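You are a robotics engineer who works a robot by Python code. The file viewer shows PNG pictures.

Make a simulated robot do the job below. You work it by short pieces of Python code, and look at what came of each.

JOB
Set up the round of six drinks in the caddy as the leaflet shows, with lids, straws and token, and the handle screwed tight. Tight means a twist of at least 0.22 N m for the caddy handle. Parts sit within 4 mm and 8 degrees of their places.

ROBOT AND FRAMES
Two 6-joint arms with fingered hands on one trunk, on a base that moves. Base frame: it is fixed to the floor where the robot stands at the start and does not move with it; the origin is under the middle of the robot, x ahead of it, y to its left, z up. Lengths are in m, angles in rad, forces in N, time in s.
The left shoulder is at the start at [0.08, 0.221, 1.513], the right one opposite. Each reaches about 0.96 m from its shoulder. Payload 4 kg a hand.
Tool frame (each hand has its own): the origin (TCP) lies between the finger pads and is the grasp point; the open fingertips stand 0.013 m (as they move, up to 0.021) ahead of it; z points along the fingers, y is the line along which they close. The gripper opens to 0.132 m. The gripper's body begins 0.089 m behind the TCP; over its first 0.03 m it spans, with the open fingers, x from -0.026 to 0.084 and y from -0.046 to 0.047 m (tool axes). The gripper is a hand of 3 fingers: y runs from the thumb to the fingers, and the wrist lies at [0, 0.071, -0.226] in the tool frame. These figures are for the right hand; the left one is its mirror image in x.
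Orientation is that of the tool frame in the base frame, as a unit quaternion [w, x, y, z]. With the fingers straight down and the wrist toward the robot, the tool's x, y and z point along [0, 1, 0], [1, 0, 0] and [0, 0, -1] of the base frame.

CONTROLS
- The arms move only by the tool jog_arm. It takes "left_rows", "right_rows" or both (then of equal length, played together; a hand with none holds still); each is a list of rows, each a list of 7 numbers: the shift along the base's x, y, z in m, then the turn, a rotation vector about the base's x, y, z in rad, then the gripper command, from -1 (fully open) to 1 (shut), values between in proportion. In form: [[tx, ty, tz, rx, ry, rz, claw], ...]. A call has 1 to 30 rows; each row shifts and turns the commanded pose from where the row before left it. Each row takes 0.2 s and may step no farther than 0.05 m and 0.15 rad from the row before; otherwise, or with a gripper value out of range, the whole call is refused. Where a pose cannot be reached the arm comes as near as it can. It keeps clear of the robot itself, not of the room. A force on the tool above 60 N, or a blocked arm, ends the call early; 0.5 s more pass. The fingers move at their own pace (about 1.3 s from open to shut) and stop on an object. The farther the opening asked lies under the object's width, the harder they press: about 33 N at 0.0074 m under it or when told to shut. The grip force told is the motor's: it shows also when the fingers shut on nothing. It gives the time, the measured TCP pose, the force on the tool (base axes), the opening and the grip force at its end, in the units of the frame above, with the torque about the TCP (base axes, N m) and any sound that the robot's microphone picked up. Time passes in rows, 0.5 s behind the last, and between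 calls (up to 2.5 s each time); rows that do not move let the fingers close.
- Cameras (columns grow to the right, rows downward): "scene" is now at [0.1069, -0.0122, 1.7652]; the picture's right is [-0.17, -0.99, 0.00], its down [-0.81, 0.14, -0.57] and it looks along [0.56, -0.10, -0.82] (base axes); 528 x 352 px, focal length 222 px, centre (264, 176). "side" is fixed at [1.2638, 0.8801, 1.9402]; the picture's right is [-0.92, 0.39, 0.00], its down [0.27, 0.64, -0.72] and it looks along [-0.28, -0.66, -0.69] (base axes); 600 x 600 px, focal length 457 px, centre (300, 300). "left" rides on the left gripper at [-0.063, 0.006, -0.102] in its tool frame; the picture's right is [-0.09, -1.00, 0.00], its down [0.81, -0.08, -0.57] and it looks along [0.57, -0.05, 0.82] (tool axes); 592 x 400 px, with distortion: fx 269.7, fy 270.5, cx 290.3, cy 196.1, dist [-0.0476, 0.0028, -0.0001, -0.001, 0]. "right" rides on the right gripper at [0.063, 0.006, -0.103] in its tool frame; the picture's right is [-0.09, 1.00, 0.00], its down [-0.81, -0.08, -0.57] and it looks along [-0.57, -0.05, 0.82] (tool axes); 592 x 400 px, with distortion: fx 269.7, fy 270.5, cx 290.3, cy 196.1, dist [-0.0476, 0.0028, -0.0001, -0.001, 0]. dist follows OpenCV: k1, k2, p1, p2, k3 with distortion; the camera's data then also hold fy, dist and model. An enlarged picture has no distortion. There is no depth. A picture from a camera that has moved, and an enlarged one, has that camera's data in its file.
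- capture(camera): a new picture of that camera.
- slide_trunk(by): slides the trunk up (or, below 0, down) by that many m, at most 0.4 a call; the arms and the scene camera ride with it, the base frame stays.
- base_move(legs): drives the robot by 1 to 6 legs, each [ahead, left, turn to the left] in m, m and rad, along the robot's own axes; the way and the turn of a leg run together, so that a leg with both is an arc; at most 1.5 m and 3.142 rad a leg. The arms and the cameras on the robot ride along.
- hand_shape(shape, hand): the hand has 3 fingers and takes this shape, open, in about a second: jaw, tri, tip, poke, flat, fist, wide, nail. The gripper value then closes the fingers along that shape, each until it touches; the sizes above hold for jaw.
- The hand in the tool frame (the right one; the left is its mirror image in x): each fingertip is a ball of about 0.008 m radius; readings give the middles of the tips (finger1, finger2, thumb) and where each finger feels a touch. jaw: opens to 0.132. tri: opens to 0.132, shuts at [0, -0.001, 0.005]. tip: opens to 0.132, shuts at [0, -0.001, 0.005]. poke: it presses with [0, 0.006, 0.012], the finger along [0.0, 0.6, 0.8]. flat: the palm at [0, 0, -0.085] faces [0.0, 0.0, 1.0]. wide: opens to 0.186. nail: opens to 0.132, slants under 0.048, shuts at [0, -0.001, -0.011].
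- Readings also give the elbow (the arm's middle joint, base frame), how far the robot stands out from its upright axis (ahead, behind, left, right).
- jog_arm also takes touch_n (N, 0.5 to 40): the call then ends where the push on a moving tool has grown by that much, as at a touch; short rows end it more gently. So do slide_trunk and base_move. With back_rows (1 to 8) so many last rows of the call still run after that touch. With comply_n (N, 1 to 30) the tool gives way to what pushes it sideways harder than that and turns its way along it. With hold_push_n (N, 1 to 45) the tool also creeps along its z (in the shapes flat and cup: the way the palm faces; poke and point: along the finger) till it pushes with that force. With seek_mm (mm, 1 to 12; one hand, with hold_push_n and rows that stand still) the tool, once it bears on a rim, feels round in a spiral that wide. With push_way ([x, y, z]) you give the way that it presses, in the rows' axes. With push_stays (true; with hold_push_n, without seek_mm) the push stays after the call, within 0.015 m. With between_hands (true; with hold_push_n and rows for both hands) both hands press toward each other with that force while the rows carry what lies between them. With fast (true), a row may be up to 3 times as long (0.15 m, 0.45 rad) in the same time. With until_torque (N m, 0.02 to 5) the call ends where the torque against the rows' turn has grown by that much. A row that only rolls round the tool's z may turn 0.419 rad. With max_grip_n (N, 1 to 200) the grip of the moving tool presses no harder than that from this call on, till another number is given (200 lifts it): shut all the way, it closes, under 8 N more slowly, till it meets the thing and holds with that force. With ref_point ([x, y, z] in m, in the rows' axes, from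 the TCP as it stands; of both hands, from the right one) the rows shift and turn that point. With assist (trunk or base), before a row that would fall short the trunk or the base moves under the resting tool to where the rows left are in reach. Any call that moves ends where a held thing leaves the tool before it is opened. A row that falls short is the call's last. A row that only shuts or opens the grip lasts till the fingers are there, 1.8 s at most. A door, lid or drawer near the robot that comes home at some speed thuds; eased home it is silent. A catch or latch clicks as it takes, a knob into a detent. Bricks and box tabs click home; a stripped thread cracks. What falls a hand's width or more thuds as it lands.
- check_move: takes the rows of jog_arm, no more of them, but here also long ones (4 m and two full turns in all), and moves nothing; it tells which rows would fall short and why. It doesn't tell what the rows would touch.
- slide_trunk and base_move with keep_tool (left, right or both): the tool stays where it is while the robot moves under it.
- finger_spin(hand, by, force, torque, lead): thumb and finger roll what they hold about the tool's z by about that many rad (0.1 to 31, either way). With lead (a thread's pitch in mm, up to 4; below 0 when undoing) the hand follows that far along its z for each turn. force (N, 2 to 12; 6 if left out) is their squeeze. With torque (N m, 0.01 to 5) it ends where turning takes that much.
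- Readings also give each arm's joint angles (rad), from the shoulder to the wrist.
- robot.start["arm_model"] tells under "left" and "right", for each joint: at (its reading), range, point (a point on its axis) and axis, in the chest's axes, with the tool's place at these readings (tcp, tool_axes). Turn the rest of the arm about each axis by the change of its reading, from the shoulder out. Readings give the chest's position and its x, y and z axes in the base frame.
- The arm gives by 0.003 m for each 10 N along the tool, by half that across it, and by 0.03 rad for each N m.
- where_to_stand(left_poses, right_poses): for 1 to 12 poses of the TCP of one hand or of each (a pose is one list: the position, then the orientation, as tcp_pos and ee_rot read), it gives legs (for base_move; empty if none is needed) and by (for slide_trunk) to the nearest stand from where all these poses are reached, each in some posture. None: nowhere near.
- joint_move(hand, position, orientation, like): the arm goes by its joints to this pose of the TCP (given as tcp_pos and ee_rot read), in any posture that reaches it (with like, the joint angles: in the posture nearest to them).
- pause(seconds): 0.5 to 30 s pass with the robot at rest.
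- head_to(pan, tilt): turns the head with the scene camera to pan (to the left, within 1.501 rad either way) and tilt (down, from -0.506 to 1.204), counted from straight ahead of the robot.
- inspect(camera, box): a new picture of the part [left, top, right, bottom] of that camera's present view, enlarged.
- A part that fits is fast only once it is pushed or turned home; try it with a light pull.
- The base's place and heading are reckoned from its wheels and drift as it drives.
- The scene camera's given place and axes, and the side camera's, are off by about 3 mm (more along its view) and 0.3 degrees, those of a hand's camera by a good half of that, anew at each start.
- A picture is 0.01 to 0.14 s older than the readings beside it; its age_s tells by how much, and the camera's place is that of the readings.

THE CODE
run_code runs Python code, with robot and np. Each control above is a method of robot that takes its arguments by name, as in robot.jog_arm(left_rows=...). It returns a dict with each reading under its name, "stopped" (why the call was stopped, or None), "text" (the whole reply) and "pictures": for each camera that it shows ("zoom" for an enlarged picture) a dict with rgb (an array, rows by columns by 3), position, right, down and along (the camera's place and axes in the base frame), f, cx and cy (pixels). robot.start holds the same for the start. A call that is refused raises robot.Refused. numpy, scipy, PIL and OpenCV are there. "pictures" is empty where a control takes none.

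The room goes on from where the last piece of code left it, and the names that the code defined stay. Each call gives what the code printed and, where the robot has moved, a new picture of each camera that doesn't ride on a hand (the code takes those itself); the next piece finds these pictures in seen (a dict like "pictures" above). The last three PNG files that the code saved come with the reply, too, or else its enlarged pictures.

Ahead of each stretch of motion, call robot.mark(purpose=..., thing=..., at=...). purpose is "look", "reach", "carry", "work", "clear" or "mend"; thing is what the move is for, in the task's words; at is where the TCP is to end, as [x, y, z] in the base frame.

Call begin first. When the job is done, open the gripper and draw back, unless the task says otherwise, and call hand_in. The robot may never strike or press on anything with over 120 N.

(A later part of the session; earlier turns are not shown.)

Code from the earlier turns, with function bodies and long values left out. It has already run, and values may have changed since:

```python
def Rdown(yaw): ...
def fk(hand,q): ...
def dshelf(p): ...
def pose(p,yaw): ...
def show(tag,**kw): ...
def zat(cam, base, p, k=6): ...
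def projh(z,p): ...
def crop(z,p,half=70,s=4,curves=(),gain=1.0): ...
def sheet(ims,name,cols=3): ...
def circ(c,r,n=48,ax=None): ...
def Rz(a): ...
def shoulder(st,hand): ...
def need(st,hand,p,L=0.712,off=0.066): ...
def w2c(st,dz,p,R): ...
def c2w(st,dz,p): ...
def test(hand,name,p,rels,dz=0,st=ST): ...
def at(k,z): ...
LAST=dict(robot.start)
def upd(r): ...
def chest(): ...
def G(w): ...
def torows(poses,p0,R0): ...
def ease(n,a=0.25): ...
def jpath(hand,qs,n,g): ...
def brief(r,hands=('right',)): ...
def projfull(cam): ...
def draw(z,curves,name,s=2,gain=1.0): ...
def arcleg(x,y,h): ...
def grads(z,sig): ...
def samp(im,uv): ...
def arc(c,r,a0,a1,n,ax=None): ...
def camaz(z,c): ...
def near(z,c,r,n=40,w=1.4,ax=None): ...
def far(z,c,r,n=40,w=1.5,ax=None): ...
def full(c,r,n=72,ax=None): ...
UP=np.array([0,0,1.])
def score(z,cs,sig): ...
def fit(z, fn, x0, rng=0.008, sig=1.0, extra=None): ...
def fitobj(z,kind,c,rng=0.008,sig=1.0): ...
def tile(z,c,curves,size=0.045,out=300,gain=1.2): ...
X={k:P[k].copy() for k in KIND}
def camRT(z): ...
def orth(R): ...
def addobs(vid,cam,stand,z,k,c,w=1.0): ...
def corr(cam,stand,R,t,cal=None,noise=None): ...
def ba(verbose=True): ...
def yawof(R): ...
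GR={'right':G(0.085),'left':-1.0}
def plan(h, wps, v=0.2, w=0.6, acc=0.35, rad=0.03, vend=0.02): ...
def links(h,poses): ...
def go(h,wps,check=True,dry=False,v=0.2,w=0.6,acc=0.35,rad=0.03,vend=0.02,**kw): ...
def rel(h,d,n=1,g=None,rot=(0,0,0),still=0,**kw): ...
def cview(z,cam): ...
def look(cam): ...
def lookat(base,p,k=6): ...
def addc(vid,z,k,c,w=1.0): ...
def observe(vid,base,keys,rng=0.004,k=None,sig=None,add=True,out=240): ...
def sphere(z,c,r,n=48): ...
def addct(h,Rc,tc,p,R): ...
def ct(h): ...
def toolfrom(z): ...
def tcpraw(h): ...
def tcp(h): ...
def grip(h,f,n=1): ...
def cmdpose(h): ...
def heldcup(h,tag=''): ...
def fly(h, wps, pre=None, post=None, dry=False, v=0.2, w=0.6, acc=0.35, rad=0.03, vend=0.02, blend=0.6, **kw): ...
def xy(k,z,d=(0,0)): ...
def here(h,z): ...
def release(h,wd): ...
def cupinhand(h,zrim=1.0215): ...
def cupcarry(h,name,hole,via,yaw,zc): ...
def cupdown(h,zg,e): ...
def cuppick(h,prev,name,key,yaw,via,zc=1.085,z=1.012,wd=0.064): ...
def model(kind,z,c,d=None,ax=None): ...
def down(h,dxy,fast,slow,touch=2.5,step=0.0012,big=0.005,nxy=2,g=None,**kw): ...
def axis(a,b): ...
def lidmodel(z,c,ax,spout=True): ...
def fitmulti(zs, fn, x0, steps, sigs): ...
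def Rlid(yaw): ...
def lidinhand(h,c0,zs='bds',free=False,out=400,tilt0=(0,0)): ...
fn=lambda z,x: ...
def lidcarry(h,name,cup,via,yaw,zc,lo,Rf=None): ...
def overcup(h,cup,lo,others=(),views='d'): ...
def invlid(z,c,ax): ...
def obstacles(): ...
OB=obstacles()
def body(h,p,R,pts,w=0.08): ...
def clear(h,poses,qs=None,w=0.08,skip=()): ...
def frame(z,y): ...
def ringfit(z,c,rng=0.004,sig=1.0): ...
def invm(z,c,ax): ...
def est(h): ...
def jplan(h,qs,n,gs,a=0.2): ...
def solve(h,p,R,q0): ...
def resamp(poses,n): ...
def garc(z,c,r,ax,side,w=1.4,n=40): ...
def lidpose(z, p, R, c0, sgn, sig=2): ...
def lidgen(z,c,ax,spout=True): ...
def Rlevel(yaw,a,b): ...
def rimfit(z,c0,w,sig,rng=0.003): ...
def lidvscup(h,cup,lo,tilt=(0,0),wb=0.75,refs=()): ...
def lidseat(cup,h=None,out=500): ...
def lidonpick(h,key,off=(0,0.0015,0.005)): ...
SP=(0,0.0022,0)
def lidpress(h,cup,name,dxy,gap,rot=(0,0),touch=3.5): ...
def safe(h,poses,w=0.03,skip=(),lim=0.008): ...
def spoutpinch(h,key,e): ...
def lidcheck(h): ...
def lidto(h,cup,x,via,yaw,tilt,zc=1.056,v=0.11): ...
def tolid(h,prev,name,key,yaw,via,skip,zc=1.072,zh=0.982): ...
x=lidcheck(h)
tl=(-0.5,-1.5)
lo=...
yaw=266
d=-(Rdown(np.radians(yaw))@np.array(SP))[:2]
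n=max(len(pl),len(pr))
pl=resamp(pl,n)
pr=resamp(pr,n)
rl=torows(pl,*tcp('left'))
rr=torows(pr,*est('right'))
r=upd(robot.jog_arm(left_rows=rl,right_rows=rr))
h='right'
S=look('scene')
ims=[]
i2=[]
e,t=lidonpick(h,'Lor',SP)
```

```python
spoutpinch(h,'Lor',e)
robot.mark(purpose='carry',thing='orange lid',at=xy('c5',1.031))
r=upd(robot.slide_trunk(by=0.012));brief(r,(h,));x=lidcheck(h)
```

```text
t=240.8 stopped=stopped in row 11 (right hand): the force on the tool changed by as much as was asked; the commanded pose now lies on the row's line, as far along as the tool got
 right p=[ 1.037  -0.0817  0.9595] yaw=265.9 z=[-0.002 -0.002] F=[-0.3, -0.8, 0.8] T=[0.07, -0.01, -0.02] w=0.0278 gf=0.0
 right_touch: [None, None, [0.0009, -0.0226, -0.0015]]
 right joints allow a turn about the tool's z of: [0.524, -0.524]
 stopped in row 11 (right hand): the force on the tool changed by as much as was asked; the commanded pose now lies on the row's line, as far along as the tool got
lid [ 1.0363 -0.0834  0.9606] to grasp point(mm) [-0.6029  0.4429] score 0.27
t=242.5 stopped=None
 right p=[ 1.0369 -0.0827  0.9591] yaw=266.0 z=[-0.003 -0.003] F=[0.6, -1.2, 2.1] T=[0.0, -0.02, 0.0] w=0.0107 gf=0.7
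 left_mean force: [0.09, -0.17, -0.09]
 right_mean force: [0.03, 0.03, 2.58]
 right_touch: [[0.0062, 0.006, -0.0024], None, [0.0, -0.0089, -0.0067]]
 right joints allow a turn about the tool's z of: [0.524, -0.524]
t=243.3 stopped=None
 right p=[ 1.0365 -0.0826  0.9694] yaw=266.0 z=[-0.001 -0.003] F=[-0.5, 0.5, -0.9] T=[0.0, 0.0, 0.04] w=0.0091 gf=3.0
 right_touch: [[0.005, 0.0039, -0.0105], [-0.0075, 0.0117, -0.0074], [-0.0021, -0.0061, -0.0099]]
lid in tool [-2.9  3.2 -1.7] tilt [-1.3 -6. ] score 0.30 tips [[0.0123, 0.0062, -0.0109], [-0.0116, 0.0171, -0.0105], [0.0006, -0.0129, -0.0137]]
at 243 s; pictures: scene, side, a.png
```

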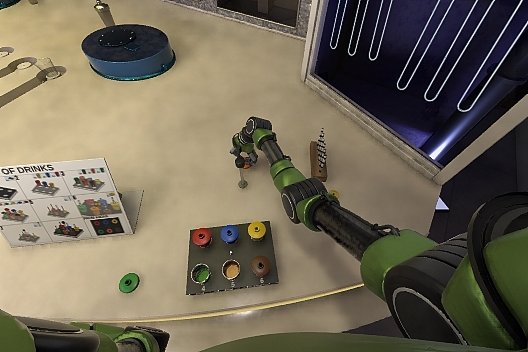

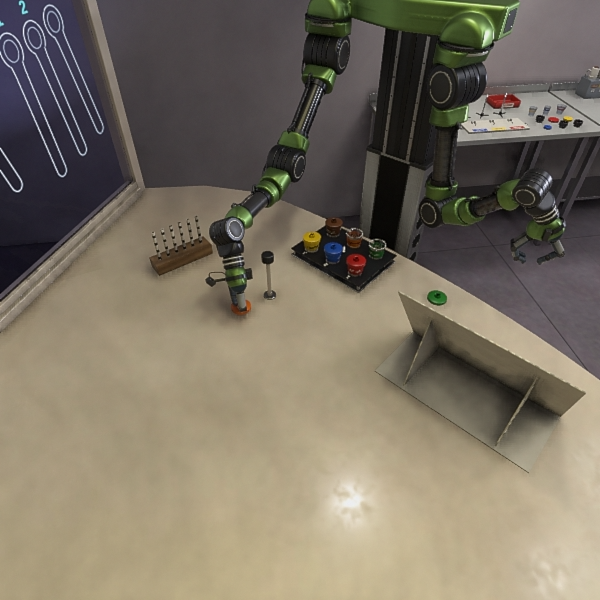

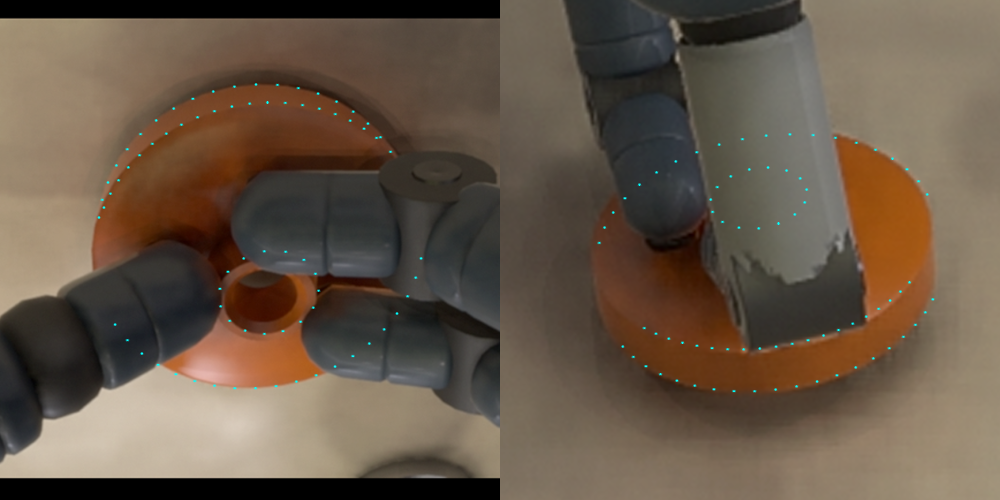

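```python
import inspect as _ins
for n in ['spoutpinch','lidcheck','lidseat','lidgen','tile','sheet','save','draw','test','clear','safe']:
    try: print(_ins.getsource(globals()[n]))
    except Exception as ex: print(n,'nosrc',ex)
print(OB)
print({k:np.round(v,4).tolist() for k,v in X.items()})
x=lidcheck('right')
```

```text
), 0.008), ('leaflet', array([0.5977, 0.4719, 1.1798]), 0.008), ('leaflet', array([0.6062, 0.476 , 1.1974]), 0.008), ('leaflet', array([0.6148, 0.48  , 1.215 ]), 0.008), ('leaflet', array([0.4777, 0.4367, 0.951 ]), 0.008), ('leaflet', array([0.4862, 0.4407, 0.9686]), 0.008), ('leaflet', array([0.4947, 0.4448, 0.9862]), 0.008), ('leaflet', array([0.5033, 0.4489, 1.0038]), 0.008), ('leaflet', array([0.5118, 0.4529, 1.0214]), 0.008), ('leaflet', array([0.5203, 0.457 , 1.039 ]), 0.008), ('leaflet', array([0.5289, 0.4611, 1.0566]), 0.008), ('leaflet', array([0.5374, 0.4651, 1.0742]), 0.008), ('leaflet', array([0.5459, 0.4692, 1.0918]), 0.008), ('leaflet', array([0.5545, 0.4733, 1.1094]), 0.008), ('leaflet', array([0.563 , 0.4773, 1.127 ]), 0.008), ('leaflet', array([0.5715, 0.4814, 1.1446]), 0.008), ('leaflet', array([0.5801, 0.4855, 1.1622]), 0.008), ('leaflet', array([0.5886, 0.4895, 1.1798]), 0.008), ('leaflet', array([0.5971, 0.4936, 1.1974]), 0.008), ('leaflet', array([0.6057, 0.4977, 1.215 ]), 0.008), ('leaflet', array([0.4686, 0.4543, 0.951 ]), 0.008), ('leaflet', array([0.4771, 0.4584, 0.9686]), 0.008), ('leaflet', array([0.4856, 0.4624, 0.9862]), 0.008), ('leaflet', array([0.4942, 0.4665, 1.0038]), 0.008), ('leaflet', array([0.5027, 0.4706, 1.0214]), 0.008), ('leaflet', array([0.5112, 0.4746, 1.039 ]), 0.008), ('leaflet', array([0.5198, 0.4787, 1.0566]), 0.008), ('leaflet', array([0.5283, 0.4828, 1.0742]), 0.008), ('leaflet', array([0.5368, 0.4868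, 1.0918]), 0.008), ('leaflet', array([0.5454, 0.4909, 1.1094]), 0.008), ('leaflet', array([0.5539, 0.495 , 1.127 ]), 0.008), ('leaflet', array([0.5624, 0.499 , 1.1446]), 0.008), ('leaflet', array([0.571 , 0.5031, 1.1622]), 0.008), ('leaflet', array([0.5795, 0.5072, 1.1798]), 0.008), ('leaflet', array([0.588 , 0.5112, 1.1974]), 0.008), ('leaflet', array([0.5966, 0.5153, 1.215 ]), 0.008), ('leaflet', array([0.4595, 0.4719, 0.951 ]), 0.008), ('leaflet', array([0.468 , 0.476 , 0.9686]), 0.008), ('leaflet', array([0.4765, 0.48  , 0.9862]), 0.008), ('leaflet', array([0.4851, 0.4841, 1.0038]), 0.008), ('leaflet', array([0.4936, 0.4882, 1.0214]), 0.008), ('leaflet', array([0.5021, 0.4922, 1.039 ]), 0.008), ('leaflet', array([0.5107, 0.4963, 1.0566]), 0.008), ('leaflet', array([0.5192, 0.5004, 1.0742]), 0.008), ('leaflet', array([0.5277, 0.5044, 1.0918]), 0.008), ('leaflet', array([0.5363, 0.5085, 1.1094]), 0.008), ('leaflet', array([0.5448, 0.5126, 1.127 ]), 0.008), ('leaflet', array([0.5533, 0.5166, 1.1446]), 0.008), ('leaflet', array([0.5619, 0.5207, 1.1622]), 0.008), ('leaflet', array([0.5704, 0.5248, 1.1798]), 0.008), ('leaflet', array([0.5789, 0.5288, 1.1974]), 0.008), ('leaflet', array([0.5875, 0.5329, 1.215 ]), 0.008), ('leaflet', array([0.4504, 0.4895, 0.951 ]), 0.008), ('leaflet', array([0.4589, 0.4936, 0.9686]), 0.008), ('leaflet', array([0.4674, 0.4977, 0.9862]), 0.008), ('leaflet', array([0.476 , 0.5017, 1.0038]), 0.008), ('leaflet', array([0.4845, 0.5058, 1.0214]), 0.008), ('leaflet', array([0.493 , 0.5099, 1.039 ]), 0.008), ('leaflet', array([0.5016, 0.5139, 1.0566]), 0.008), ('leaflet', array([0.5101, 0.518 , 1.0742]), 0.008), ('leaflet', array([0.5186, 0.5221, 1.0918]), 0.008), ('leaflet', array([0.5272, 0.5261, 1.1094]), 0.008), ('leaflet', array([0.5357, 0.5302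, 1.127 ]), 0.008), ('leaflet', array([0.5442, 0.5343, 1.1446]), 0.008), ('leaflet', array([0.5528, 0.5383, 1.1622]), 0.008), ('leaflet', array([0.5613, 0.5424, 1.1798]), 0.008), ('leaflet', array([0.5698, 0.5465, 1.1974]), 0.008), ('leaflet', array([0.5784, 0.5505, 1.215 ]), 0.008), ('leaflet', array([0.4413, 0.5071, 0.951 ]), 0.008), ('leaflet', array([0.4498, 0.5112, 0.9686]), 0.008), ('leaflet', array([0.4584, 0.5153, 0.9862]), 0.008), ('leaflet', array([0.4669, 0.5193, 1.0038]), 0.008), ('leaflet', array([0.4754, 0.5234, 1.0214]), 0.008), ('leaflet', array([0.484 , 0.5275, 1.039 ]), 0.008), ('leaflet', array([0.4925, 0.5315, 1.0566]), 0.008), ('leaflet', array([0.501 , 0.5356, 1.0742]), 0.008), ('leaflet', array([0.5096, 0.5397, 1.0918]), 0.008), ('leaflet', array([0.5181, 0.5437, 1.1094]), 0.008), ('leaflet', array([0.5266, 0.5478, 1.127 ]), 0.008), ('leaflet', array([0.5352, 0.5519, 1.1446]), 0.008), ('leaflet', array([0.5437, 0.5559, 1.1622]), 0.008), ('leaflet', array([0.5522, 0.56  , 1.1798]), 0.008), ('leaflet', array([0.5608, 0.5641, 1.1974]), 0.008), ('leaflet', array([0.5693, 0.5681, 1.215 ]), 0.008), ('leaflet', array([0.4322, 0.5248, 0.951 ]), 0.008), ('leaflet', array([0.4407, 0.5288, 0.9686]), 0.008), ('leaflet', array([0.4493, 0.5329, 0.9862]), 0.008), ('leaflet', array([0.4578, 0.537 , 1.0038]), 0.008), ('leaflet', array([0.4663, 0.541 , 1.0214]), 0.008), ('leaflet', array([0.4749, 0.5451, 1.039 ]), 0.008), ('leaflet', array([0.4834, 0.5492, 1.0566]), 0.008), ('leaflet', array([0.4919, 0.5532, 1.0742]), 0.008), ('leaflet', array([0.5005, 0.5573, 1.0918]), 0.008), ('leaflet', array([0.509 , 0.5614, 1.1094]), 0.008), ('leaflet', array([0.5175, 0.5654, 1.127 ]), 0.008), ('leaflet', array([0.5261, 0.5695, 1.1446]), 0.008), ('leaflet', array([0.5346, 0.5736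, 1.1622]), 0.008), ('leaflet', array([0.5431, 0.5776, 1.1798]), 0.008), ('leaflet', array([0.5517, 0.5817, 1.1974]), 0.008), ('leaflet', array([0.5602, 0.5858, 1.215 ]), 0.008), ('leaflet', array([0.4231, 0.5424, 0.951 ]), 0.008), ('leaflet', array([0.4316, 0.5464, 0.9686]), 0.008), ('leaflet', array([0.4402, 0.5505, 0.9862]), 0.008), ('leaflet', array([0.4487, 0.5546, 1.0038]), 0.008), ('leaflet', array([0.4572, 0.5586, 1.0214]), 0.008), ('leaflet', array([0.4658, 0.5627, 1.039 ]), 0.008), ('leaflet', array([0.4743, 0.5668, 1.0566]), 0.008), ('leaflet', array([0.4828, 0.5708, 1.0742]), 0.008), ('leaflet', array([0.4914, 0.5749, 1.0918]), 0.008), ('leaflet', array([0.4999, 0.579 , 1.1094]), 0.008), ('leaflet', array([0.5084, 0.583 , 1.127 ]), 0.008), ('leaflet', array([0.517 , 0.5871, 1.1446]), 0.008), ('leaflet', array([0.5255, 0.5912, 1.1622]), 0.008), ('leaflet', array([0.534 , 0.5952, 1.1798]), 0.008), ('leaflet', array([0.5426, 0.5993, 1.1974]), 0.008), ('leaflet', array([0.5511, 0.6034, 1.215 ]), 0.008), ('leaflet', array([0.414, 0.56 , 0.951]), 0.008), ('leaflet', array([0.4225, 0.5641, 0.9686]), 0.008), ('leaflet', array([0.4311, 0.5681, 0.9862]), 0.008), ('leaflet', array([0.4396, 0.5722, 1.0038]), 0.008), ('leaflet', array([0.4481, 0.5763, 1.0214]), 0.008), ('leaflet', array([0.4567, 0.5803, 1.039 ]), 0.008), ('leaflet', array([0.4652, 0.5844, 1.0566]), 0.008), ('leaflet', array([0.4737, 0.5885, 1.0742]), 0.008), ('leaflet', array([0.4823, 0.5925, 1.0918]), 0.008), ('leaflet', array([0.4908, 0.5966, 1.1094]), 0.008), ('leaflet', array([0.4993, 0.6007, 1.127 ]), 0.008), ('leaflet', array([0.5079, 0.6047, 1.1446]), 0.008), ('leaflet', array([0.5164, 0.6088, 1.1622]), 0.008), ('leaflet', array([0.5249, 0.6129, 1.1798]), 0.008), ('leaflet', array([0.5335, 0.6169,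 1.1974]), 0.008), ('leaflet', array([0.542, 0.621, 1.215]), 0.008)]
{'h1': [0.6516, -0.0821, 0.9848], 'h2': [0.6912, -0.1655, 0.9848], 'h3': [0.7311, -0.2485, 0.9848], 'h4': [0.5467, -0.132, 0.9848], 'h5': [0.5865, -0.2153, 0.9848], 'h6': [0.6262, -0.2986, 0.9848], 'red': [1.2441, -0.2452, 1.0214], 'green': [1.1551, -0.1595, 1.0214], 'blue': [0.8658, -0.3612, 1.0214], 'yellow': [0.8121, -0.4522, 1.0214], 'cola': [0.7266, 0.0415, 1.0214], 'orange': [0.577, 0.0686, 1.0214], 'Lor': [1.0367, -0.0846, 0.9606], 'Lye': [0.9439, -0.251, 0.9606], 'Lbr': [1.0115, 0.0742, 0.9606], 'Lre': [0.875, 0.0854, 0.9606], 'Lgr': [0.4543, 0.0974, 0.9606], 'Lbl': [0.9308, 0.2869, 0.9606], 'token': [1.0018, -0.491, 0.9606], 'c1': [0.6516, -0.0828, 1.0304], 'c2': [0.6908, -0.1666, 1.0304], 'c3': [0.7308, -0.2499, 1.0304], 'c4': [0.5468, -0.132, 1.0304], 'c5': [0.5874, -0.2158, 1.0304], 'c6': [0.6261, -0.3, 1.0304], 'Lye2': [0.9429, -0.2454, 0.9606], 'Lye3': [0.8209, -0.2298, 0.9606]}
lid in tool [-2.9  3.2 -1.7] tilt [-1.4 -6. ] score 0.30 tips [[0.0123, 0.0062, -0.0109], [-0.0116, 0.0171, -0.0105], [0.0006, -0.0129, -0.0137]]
at 243 s; pictures: a.png
```

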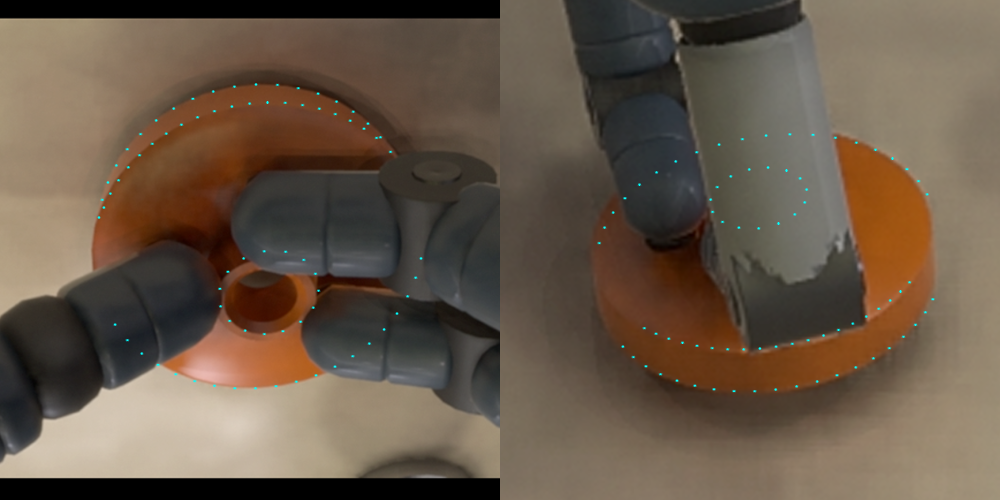

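```python
print(sorted({o[0] for o in OB}))
print(tcp('right'),cmdpose('right'),LAST['right_force'],LAST['right_grasp_force'],LAST['right_width'])
```

```text
['c1', 'c2', 'c3', 'c4', 'c5', 'c6', 'handle', 'leaflet', 'straws']
(array([ 1.0365, -0.0826,  0.9694]), array([[ 0.9976, -0.0693, -0.0006],
       [-0.0693, -0.9976, -0.0033],
       [-0.0004,  0.0033, -1.    ]])) [ 1.0358 -0.0822  0.97  ] [-0.5, 0.5, -0.9] 3.0 0.0091
at 243 s; pictures: scene, side
```

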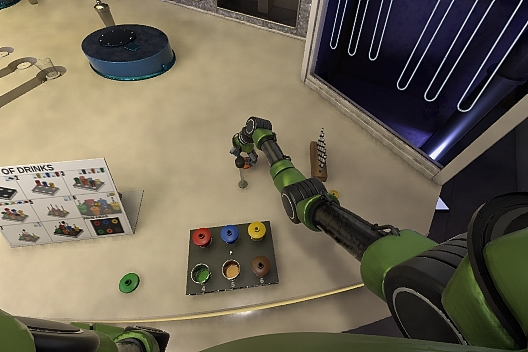

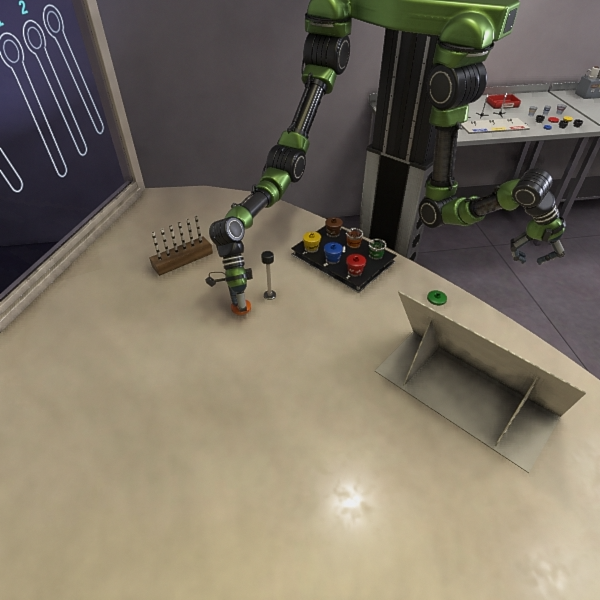

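```python
h='right'
robot.mark(purpose='mend',thing='orange lid',at=here(h,0.96))
r=down(h,(0,0),0.004,0.009,touch=2.5,big=0.004)
print(est(h)[0])
release(h,0.028)
X['Lor']=np.array([1.0336,-0.0855,0.9606])
e,t=lidonpick(h,'Lor',SP);print(LAST['right_fingertips'],tcp(h))
sheet([t],'a.png')
```

```text
t=246.0 stopped=stopped in row 9 (right hand): the force on the tool changed by as much as was asked; the commanded pose now lies on the row's line, as far along as the tool got
 right p=[ 1.036  -0.0816  0.958 ] yaw=265.9 z=[-0.003 -0.004] F=[0.2, -0.1, -0.2] T=[0.02, -0.01, 0.04] w=0.0086 gf=2.9
 right_touch: [[0.0045, 0.0044, -0.01], [-0.0084, 0.0119, -0.0071], [-0.0037, -0.0062, -0.0116]]
 right joints allow a turn about the tool's z of: [0.524, -0.349]
 stopped in row 9 (right hand): the force on the tool changed by as much as was asked; the commanded pose now lies on the row's line, as far along as the tool got
[ 1.0362 -0.0816  0.9588]
t=247.6 stopped=None
 right p=[ 1.0364 -0.0812  0.9594] yaw=265.9 z=[-0.001 -0.001] F=[0.2, 0.8, 2.4] T=[0.05, -0.01, -0.01] w=0.0306 gf=0.1
 left_mean force: [0.07, -0.05, -0.07]
 right_mean force: [0.08, -0.2, 1.2]
 right_touch: [None, None, [0.0001, -0.0255, -0.0011]]
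 right joints allow a turn about the tool's z of: [0.524, -0.349]
lid [ 1.0356 -0.09    0.9606] to grasp point(mm) [-0.6802 -6.5515] score 0.19
[[0.0121, 0.0219, -0.0102], [-0.0119, 0.0219, -0.0106], [0.0, -0.0263, -0.0121]] (array([ 1.0364, -0.0812,  0.9594]), array([[ 0.9975, -0.071 , -0.0006],
       [-0.071 , -0.9975, -0.0007],
       [-0.0005,  0.0008, -1.    ]]))
at 248 s; pictures: scene, side, a.png
```

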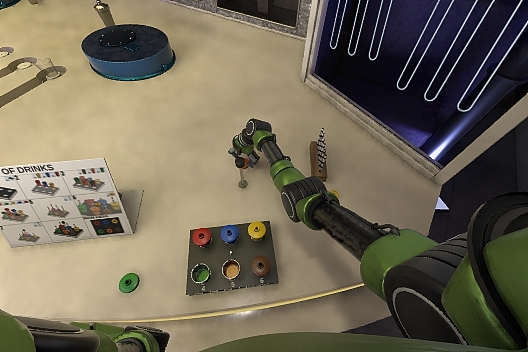

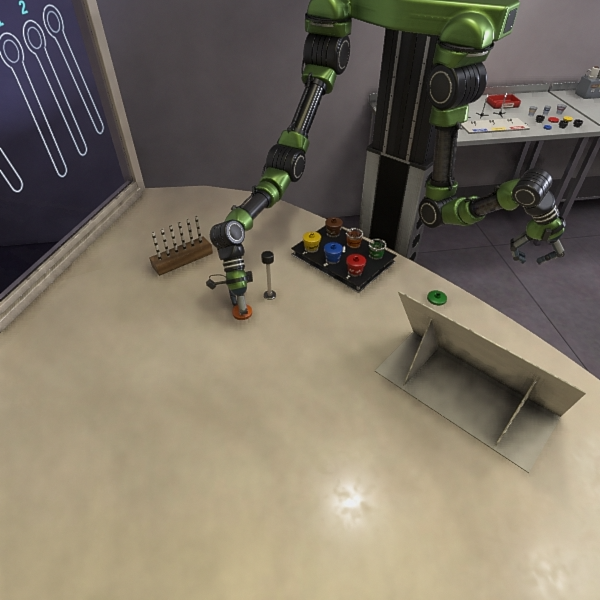

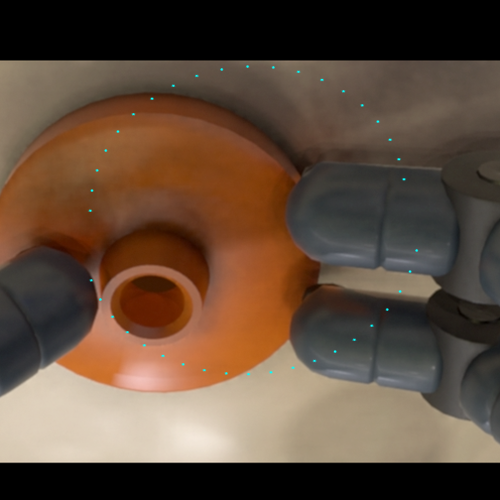

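```python
p,R=tcp(h);X['Lor']=np.r_[(p+R@np.array([-0.003,-0.011,0]))[:2],0.9606]
e,t=lidonpick(h,'Lor',SP)
B=look(h);z=lookat(B,X['Lor'],2.2)
x,s,cv=lidpose(z,p,R,R.T@(X['Lor']-p),-1);print(np.round(x[:3]*1000,1),np.degrees(x[3:]),s, p+R@x[:3])
zd=lookat(look('side'),X['Lor'],6);c,s=fitobj(zd,'lid',X['Lor'],0.006);print(c,s)
sheet([t,tile(z,X['Lor'],cv,out=500),tile(zd,c,model('lid',zd,c),out=500)],'a.png')
```

```text
lid [ 1.0333 -0.072   0.9606] to grasp point(mm) [-2.9261 11.4173] score 0.29
[-2.6 -8.8 -2.1] [0.1027 0.0035] 0.32616686820983887 [ 1.0345 -0.0723  0.9615]
[ 1.035  -0.0741  0.9606] 0.38480719923973083
at 248 s; pictures: a.png
```

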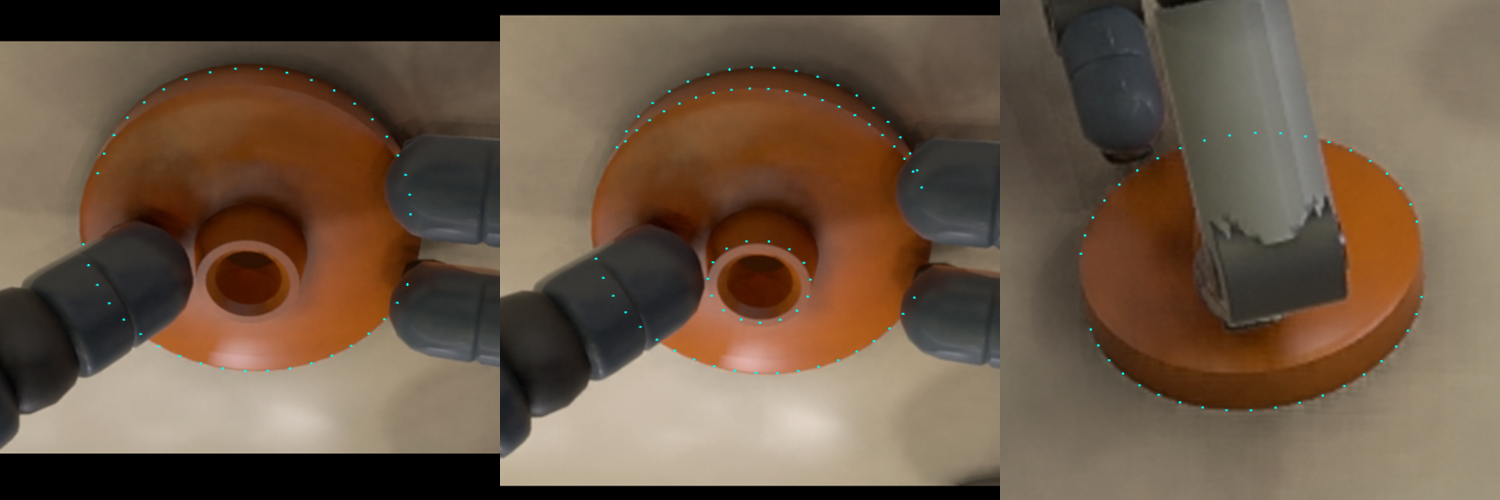

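```python
d=R@np.array([-0.0026,-0.011,0]);g=GR[h]
X['Lor']=np.array([1.0342,-0.0723,0.9606])
robot.mark(purpose='mend',thing='orange lid',at=[float(p[0]+d[0]),float(p[1]+d[1]),0.96])
rows=[[0,0,0.004,0,0,0,g],[float(d[0])/2,float(d[1])/2,0.001,0,0,0,g],[float(d[0])/2,float(d[1])/2,0,0,0,0,g],[0,0,0,0,0,0,g]]
r=upd(robot.jog_arm(right_rows=rows));brief(r)
p,R=tcp(h);z=lookat(look(h),X['Lor'],2.2)
x,s,cv=lidpose(z,p,R,R.T@(X['Lor']-p),-1);print(np.round(x[:3]*1000,1),np.degrees(x[3:]),s, p+R@x[:3])
e,t=lidonpick(h,'Lor',SP);sheet([t,tile(z,X['Lor'],cv,out=500)],'a.png')
```

```text
t=248.7 stopped=None
 right p=[ 1.0341 -0.0709  0.9633] yaw=266.0 z=[-0.003 -0.003] F=[0.1, -0.2, -0.1] T=[0.0, 0.02, 0.01] w=0.0275 gf=0.1
 right joints allow a turn about the tool's z of: [0.524, -0.349]
[0.2 3.7 1.8] [ 0.5655 -0.9806] 0.30526769161224365 [ 1.034  -0.0746  0.9615]
lid [ 1.0337 -0.0743  0.9606] to grasp point(mm) [-0.2489 -1.2563] score 0.28
at 249 s; pictures: scene, side, a.png
```

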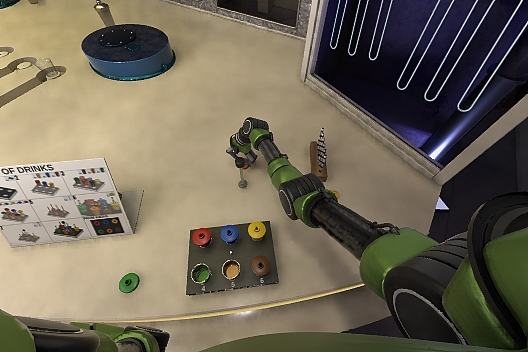

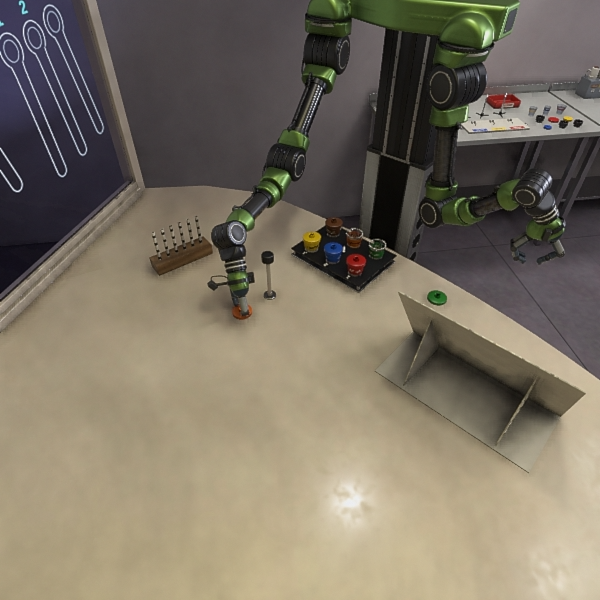

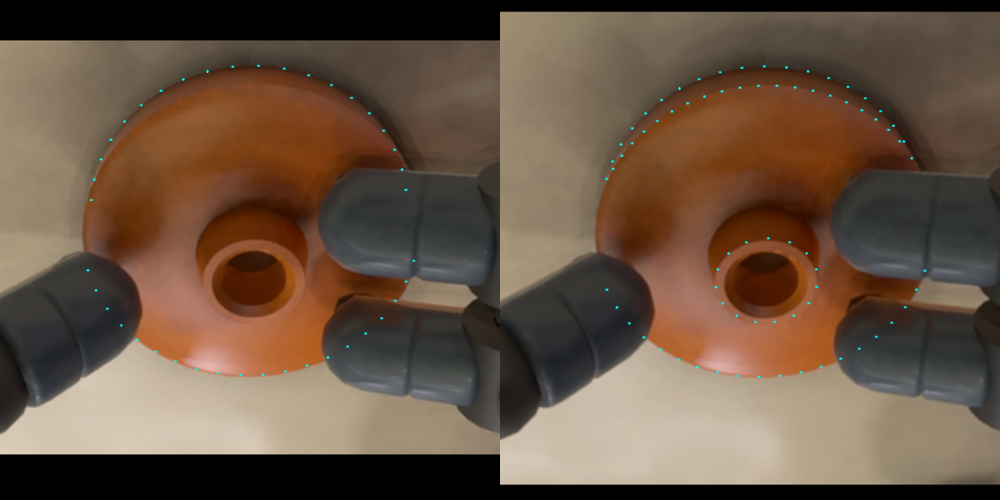

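```python
X['Lor']=np.array([1.0339,-0.0745,0.9606]);g=GR[h]
r=upd(robot.jog_arm(right_rows=[[0,-0.0003,-0.0012,0,0,0,g]]*2+[[0,0,-0.001,0,0,0,g]]*5,touch_n=2.5));brief(r)
p,R=tcp(h);z=lookat(look(h),X['Lor'],2.2)
x,s,cv=lidpose(z,p,R,R.T@(X['Lor']-p),-1);print(np.round(x[:3]*1000,1),np.degrees(x[3:]),s, p+R@x[:3])
assert r['stopped'] and abs(x[0])<0.0012 and abs(x[1]-0.0022)<0.0025
r=upd(robot.jog_arm(right_rows=[[0,0,0,0,0,0,g]]*2+[[0,0,0,0,0,0,1.0]],hold_push_n=3,max_grip_n=5));GR[h]=1.0;brief(r);print(r['right_fingertips'])
robot.mark(purpose='carry',thing='orange lid',at=xy('c5',1.035,(0,0)))
r=rel(h,(0,0,0.012),2)
x=lidcheck(h)
```

```text
t=250.6 stopped=stopped in row 7 (right hand): the force on the tool changed by as much as was asked; the commanded pose now lies on the row's line, as far along as the tool got
 right p=[ 1.0355 -0.0702  0.9603] yaw=266.0 z=[-0.002 -0.003] F=[-0.5, 0.1, 1.6] T=[0.0, -0.04, 0.0] w=0.0275 gf=0.0
 right_touch: [None, None, [0.0014, -0.0226, -0.0014]]
 right joints allow a turn about the tool's z of: [0.524, -0.349]
 stopped in row 7 (right hand): the force on the tool changed by as much as was asked; the commanded pose now lies on the row's line, as far along as the tool got
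[-0.2  4.  -2.3] [ 0.5634 -1.1574] 0.3115720748901367 [ 1.0351 -0.0741  0.9626]
t=252.2 stopped=None
 right p=[ 1.0347 -0.0723  0.9599] yaw=266.0 z=[-0.001 -0.003] F=[0.5, -0.2, 1.4] T=[0.0, 0.01, 0.01] w=0.0083 gf=4.0
 left_mean force: [0.09, 0.09, 0.28]
 right_mean force: [-0.18, 0.01, 1.76]
 right_touch: [[0.0061, 0.0071, -0.0088], [-0.0071, 0.0135, -0.0077], [-0.0013, -0.0045, -0.0096]]
 right joints allow a turn about the tool's z of: [0.524, -0.349]
[[0.0121, 0.01, -0.0099], [-0.012, 0.0195, -0.0108], [0.0, -0.0098, -0.0127]]
t=253.2 stopped=None
 right p=[ 1.0362 -0.0718  0.97  ] yaw=265.9 z=[-0.002 -0.002] F=[0.1, 0.4, -0.1] T=[0.02, 0.01, -0.02] w=0.0093 gf=4.4
 right_touch: [[0.0055, 0.0058, -0.0112], [-0.0067, 0.013, -0.0056], [-0.0009, -0.0043, -0.0105]]
 right joints allow a turn about the tool's z of: [0.524, -0.349]
lid in tool [-2.5  5.8 -2.2] tilt [-0.5 -4.5] score 0.31 tips [[0.0122, 0.0082, -0.0111], [-0.012, 0.0195, -0.0108], [0.0, -0.0098, -0.0127]]
at 253 s; pictures: scene, side, a.png
```

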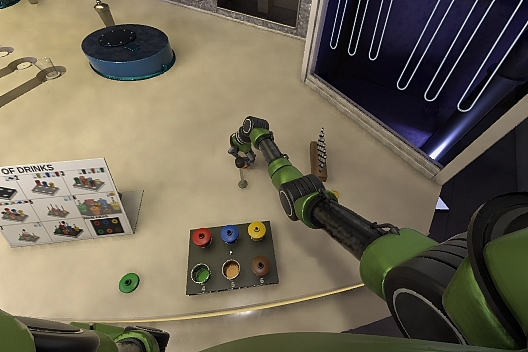

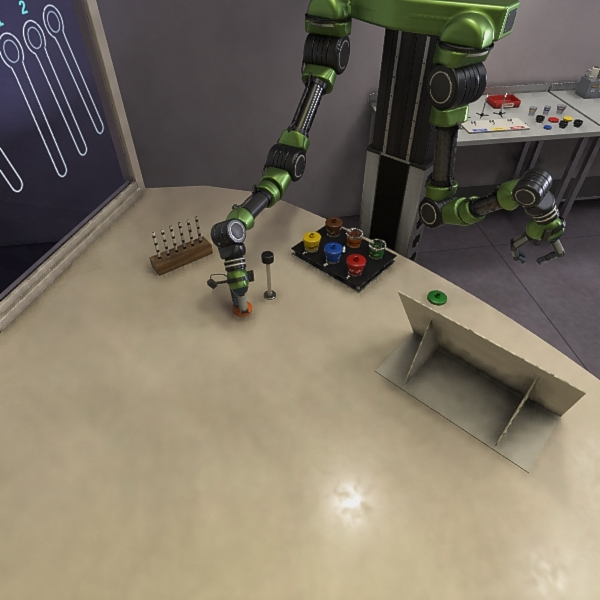

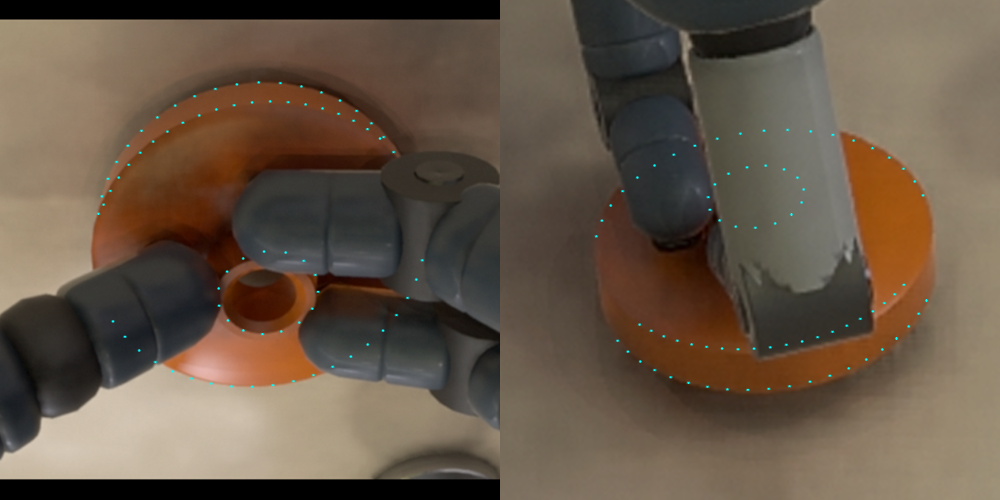

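```python
via=[(np.array([1.01,-0.21,0.99]),266,None),(np.array([0.85,-0.27,1.07]),280,None)]
lo=lidto(h,'c5',x,via,300,(-0.5,-3.5),zc=1.062)
print(LAST['right_fingertips'])
o=lidvscup(h,'c5',lo)
```

```text
clearances {'handle': (0.015, 3, 5), 'c3': (0.01, 21, 7), 'c6': (0.034, 30, 9), 'c2': (0.034, 22, 8), 'c4': (0.015, 30, 8)}
rows 31 ikerr 0.0001 q3 0.79 2.31 q5 -1.8 q6 2.55 low elbow [ 0.553  -0.5501  1.1205]
t=260.5 stopped=None
 right p=[ 0.586  -0.2092  1.0467] yaw=300.2 z=[ 0.033 -0.051] F=[-0.2, 0.5, -1.3] T=[0.0, 0.04, -0.01] w=0.0065 gf=3.8
 right_touch: [[0.0049, 0.0057, -0.0106], [-0.0083, 0.0128, -0.0062], [-0.0033, -0.0031, -0.0104]]
 right joints allow a turn about the tool's z of: [0.349, -0.698]
 miss(mm) [-0.7  0.5  0.3] meas-cmd [-1.7  1.   0.6]
[[0.0122, 0.0082, -0.0111], [-0.0122, 0.0179, -0.0113], [0.0002, -0.0105, -0.0124]]
hand cam: lid in tool [-2.2  4.8 -1.6] tilt in tool [ 0.8 -4.1] in world [-0.5 -1.1] score 0.39
  rim by hand cam d(mm) [1.  2.3] score 0.31  lid-rim [-2.  -0.9 18.2]
side cam: rim d(mm) [1.6 1.1] score 0.49 lid-rim [-2.6 -1.8] across view 1.3 along view -2.8 t [-0.86  0.51] tilt [-0.5 -0.3]
at 261 s; pictures: scene, side, a.png
```

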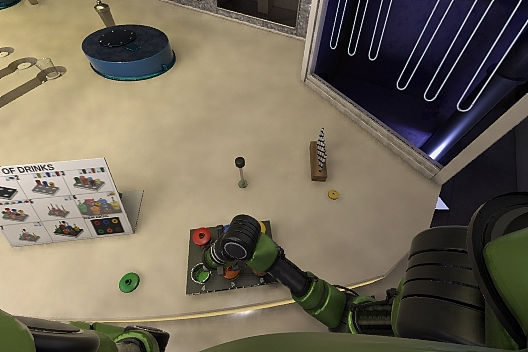

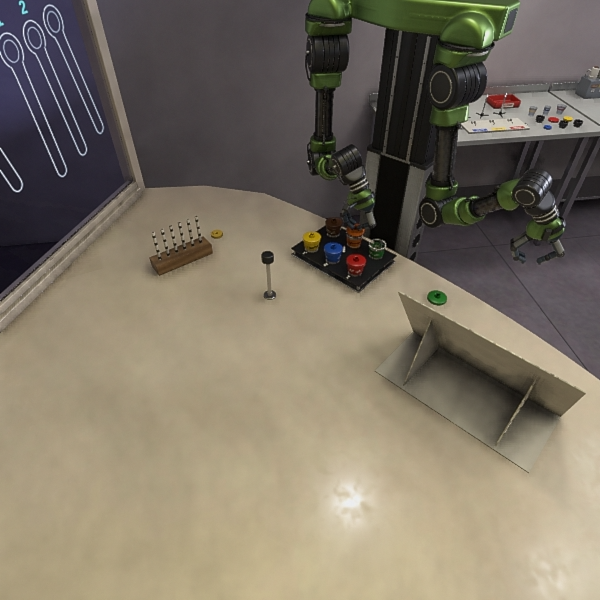

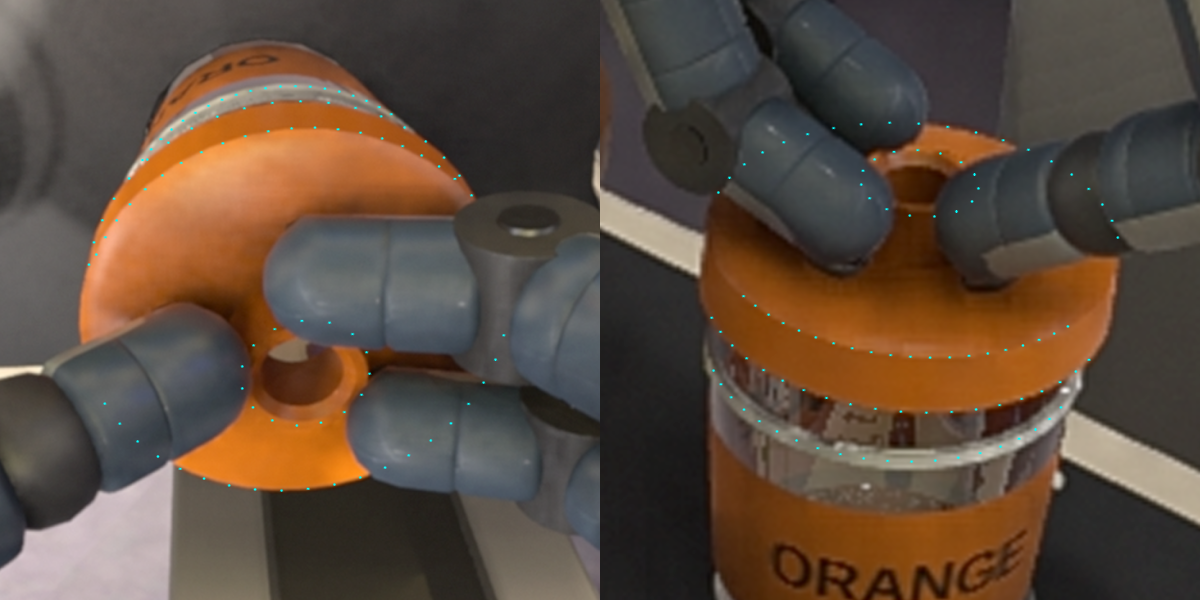

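```python
r=lidpress(h,'c5','orange',(0.0018,0.0005),0.0167)
```

```text
t=263.5 stopped=stopped in row 13 (right hand): the force on the tool changed by as much as was asked; the commanded pose now lies on the row's line, as far along as the tool got
 right p=[ 0.5878 -0.2088  1.0308] yaw=300.3 z=[ 0.033 -0.05 ] F=[-0.1, -0.4, -0.6] T=[0.01, 0.01, 0.02] w=0.0073 gf=5.4
 right_touch: [[0.005, 0.006, -0.0104], [-0.008, 0.0132, -0.0071], [-0.0025, -0.003, -0.0118]]
 right joints allow a turn about the tool's z of: [0.349, -0.698]
 heard: snap
 stopped in row 13 (right hand): the force on the tool changed by as much as was asked; the commanded pose now lies on the row's line, as far along as the tool got
went down 16.1 of 16.7
c5 side: lid across -1.4 mm, top above rim 1.9 mm tilt [0.2 0.9] score 0.29
at 264 s; pictures: scene, side, a.png
```

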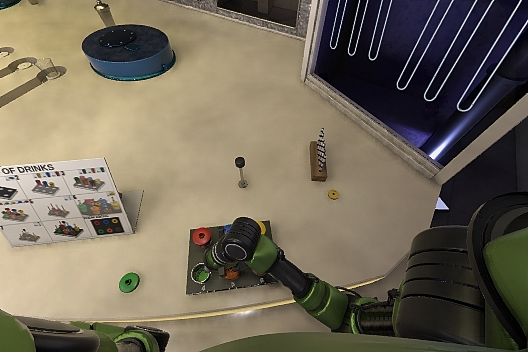

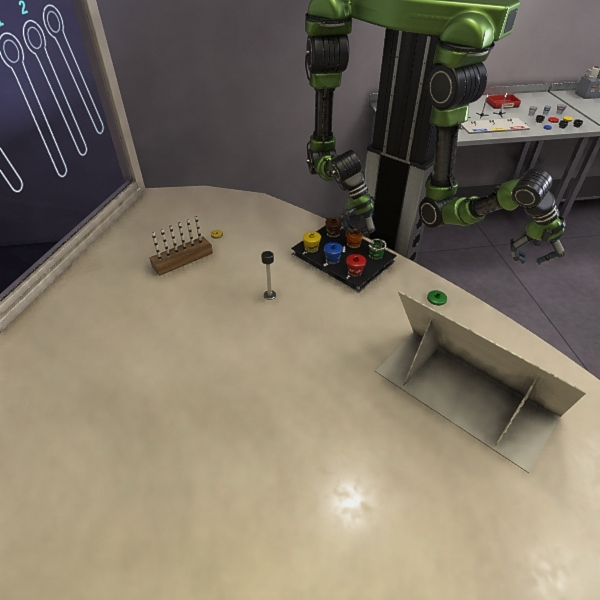

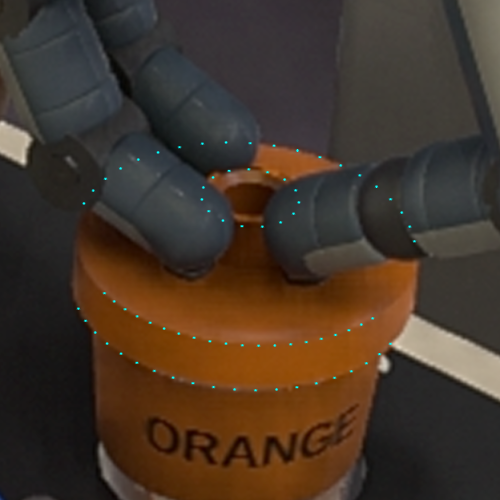

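```python
print(LAST['left_elbow'],LAST['left_tcp_pos'],LAST['right_elbow'])
zd=lookat(look('side'),X['Lgr'],6);c,s=fitobj(zd,'lid',X['Lgr'],0.006);print(c,s)
zs=lookat(look('scene'),X['Lgr'],6);c2,s=fitobj(zs,'lid',X['Lgr'],0.006);print(c2,s)
yaw=312;d=-(Rdown(np.radians(yaw))@np.array(SP))[:2]
wp=[(here(h,1.075),None,None),(np.array([0.52,-0.05,1.08]),306,None),(xy('Lgr',1.04,d),yaw,None),(xy('Lgr',0.982,d),yaw,None)]
ps=plan(h,wp,rad=0.05);safe(h,ps,skip=('c5',))
go(h,wp[:-1]+[(xy('Lgr',0.955,d),yaw,None)],dry=True,rad=0.05)
lk=links(h,ps);print(np.round(lk[-1][2],3))
print(np.round(links('left',[(tcp('left')[0],tcp('left')[1],0)])[0][2],3))
```

```text
[0.3424, -0.114, 1.123] [0.2495, 0.2004, 1.1113] [0.5519, -0.5701, 1.1202]
[0.4546 0.0969 0.9606] 0.5632864832878113
[0.4545 0.0974 0.9606] 0.5337734818458557
  clearances {'c4': (0.011, 0, 8), 'c6': (0.026, 0, 10)}
rows 15 ikerr 0.0000 q3 0.9 2.29 q5 -1.7 q6 2.62 low elbow [ 0.5547 -0.5446  1.1208]
every row is in reach
[[ 0.552 -0.552  1.601]
 [ 0.552 -0.552  1.498]
 [ 0.547 -0.484  1.408]
 [ 0.53  -0.296  1.222]
 [ 0.521 -0.185  1.192]
 [ 0.5    0.046  1.208]
 [ 0.47   0.08   1.154]]
[[ 0.345 -0.162  1.601]
 [ 0.345 -0.162  1.497]
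 [ 0.345 -0.158  1.385]
 [ 0.339 -0.11   1.124]
 [ 0.325 -0.007  1.174]
 [ 0.302  0.157  1.337]
 [ 0.268  0.186  1.283]]
at 264 s; pictures: scene, side, 958_zoom.png, 960_zoom.png
```

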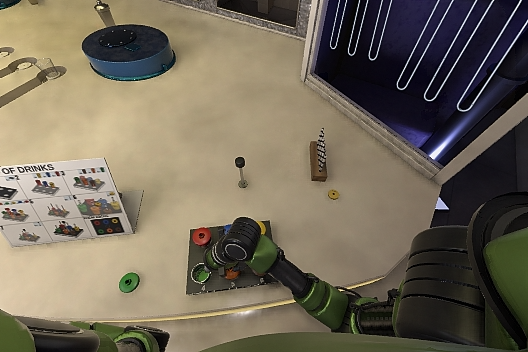

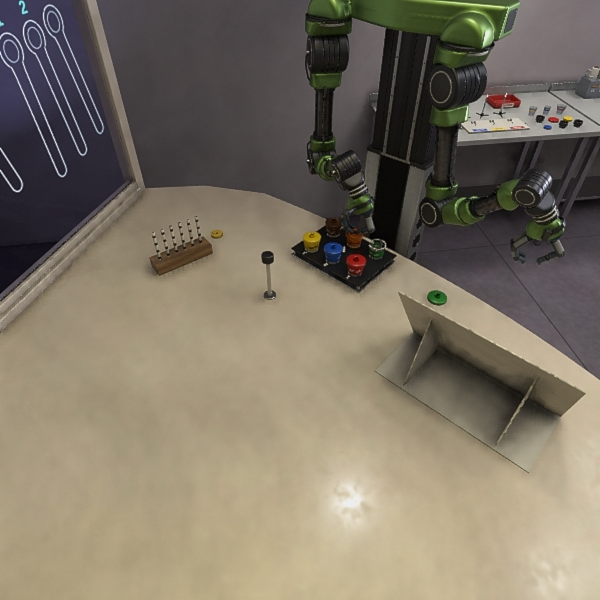

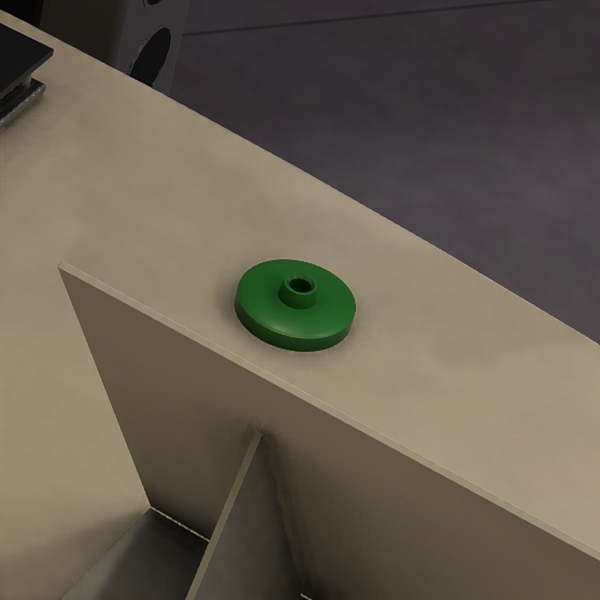

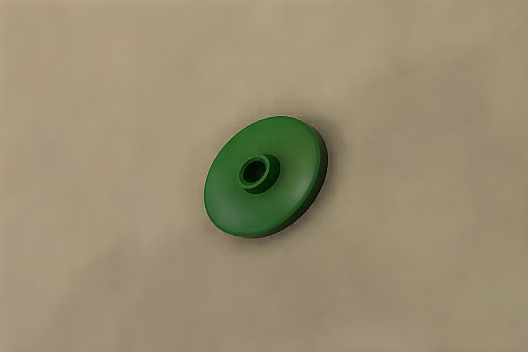

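```python
e,t=tolid(h,'orange','green','Lgr',312,[(np.array([0.52,-0.05,1.08]),306,None)],('c5',),zc=1.075)
y,t2=lidseat('c5')
p,R=tcp(h);z=lookat(look(h),X['Lgr'],2.2)
x,s,cv=lidpose(z,p,R,R.T@(X['Lgr']-p),-1);print(np.round(x[:3]*1000,1),np.degrees(x[3:]),s, p+R@x[:3])
sheet([t,tile(z,X['Lgr'],cv,out=500),t2],'a.png')
```

```text
t=265.2 stopped=None
 right p=[ 0.589  -0.2079  1.0308] yaw=300.2 z=[ 0.033 -0.047] F=[-0.2, -0.9, 1.0] T=[-0.01, 0.02, -0.01] w=0.0283 gf=0.1
 left_mean force: [0.03, -0.12, -0.01]
 right_mean force: [0.13, -0.02, 0.84]
 right_touch: [None, None, [-0.0007, -0.0208, -0.0029]]
 right joints allow a turn about the tool's z of: [0.349, -0.698]
  clearances {'c4': (0.012, 0, 8), 'c6': (0.026, 0, 10)}
rows 15 ikerr 0.0000 q3 0.9 2.29 q5 -1.7 q6 2.62 low elbow [ 0.5513 -0.5602  1.1209]
every row is in reach
rows 14 ikerr 0.0000 q3 0.99 2.29 q5 -1.7 q6 2.62 low elbow [ 0.5513 -0.5599  1.1209]
t=268.6 stopped=None
 right p=[0.4534 0.0984 0.9822] yaw=311.8 z=[-0.     0.003] F=[0.4, -0.4, -1.5] T=[-0.01, -0.01, 0.0] w=0.0283 gf=0.1
 right joints allow a turn about the tool's z of: [0.349, -0.873]
 miss(mm) [ 0.5 -0.6  0.2] meas-cmd [-1.  -0.3  0.2]
lid [0.4548 0.0985 0.9606] to grasp point(mm) [-0.0954  1.7409] score 0.35
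c5 side: lid across 0.2 mm, top above rim 1.8 mm tilt [0.2 0.7] score 0.40
[ 2.1  0.1 24.2] [-11.6225   3.2397] 0.3256787657737732 [0.4551 0.0998 0.9581]
at 269 s; pictures: scene, side, a.png
```

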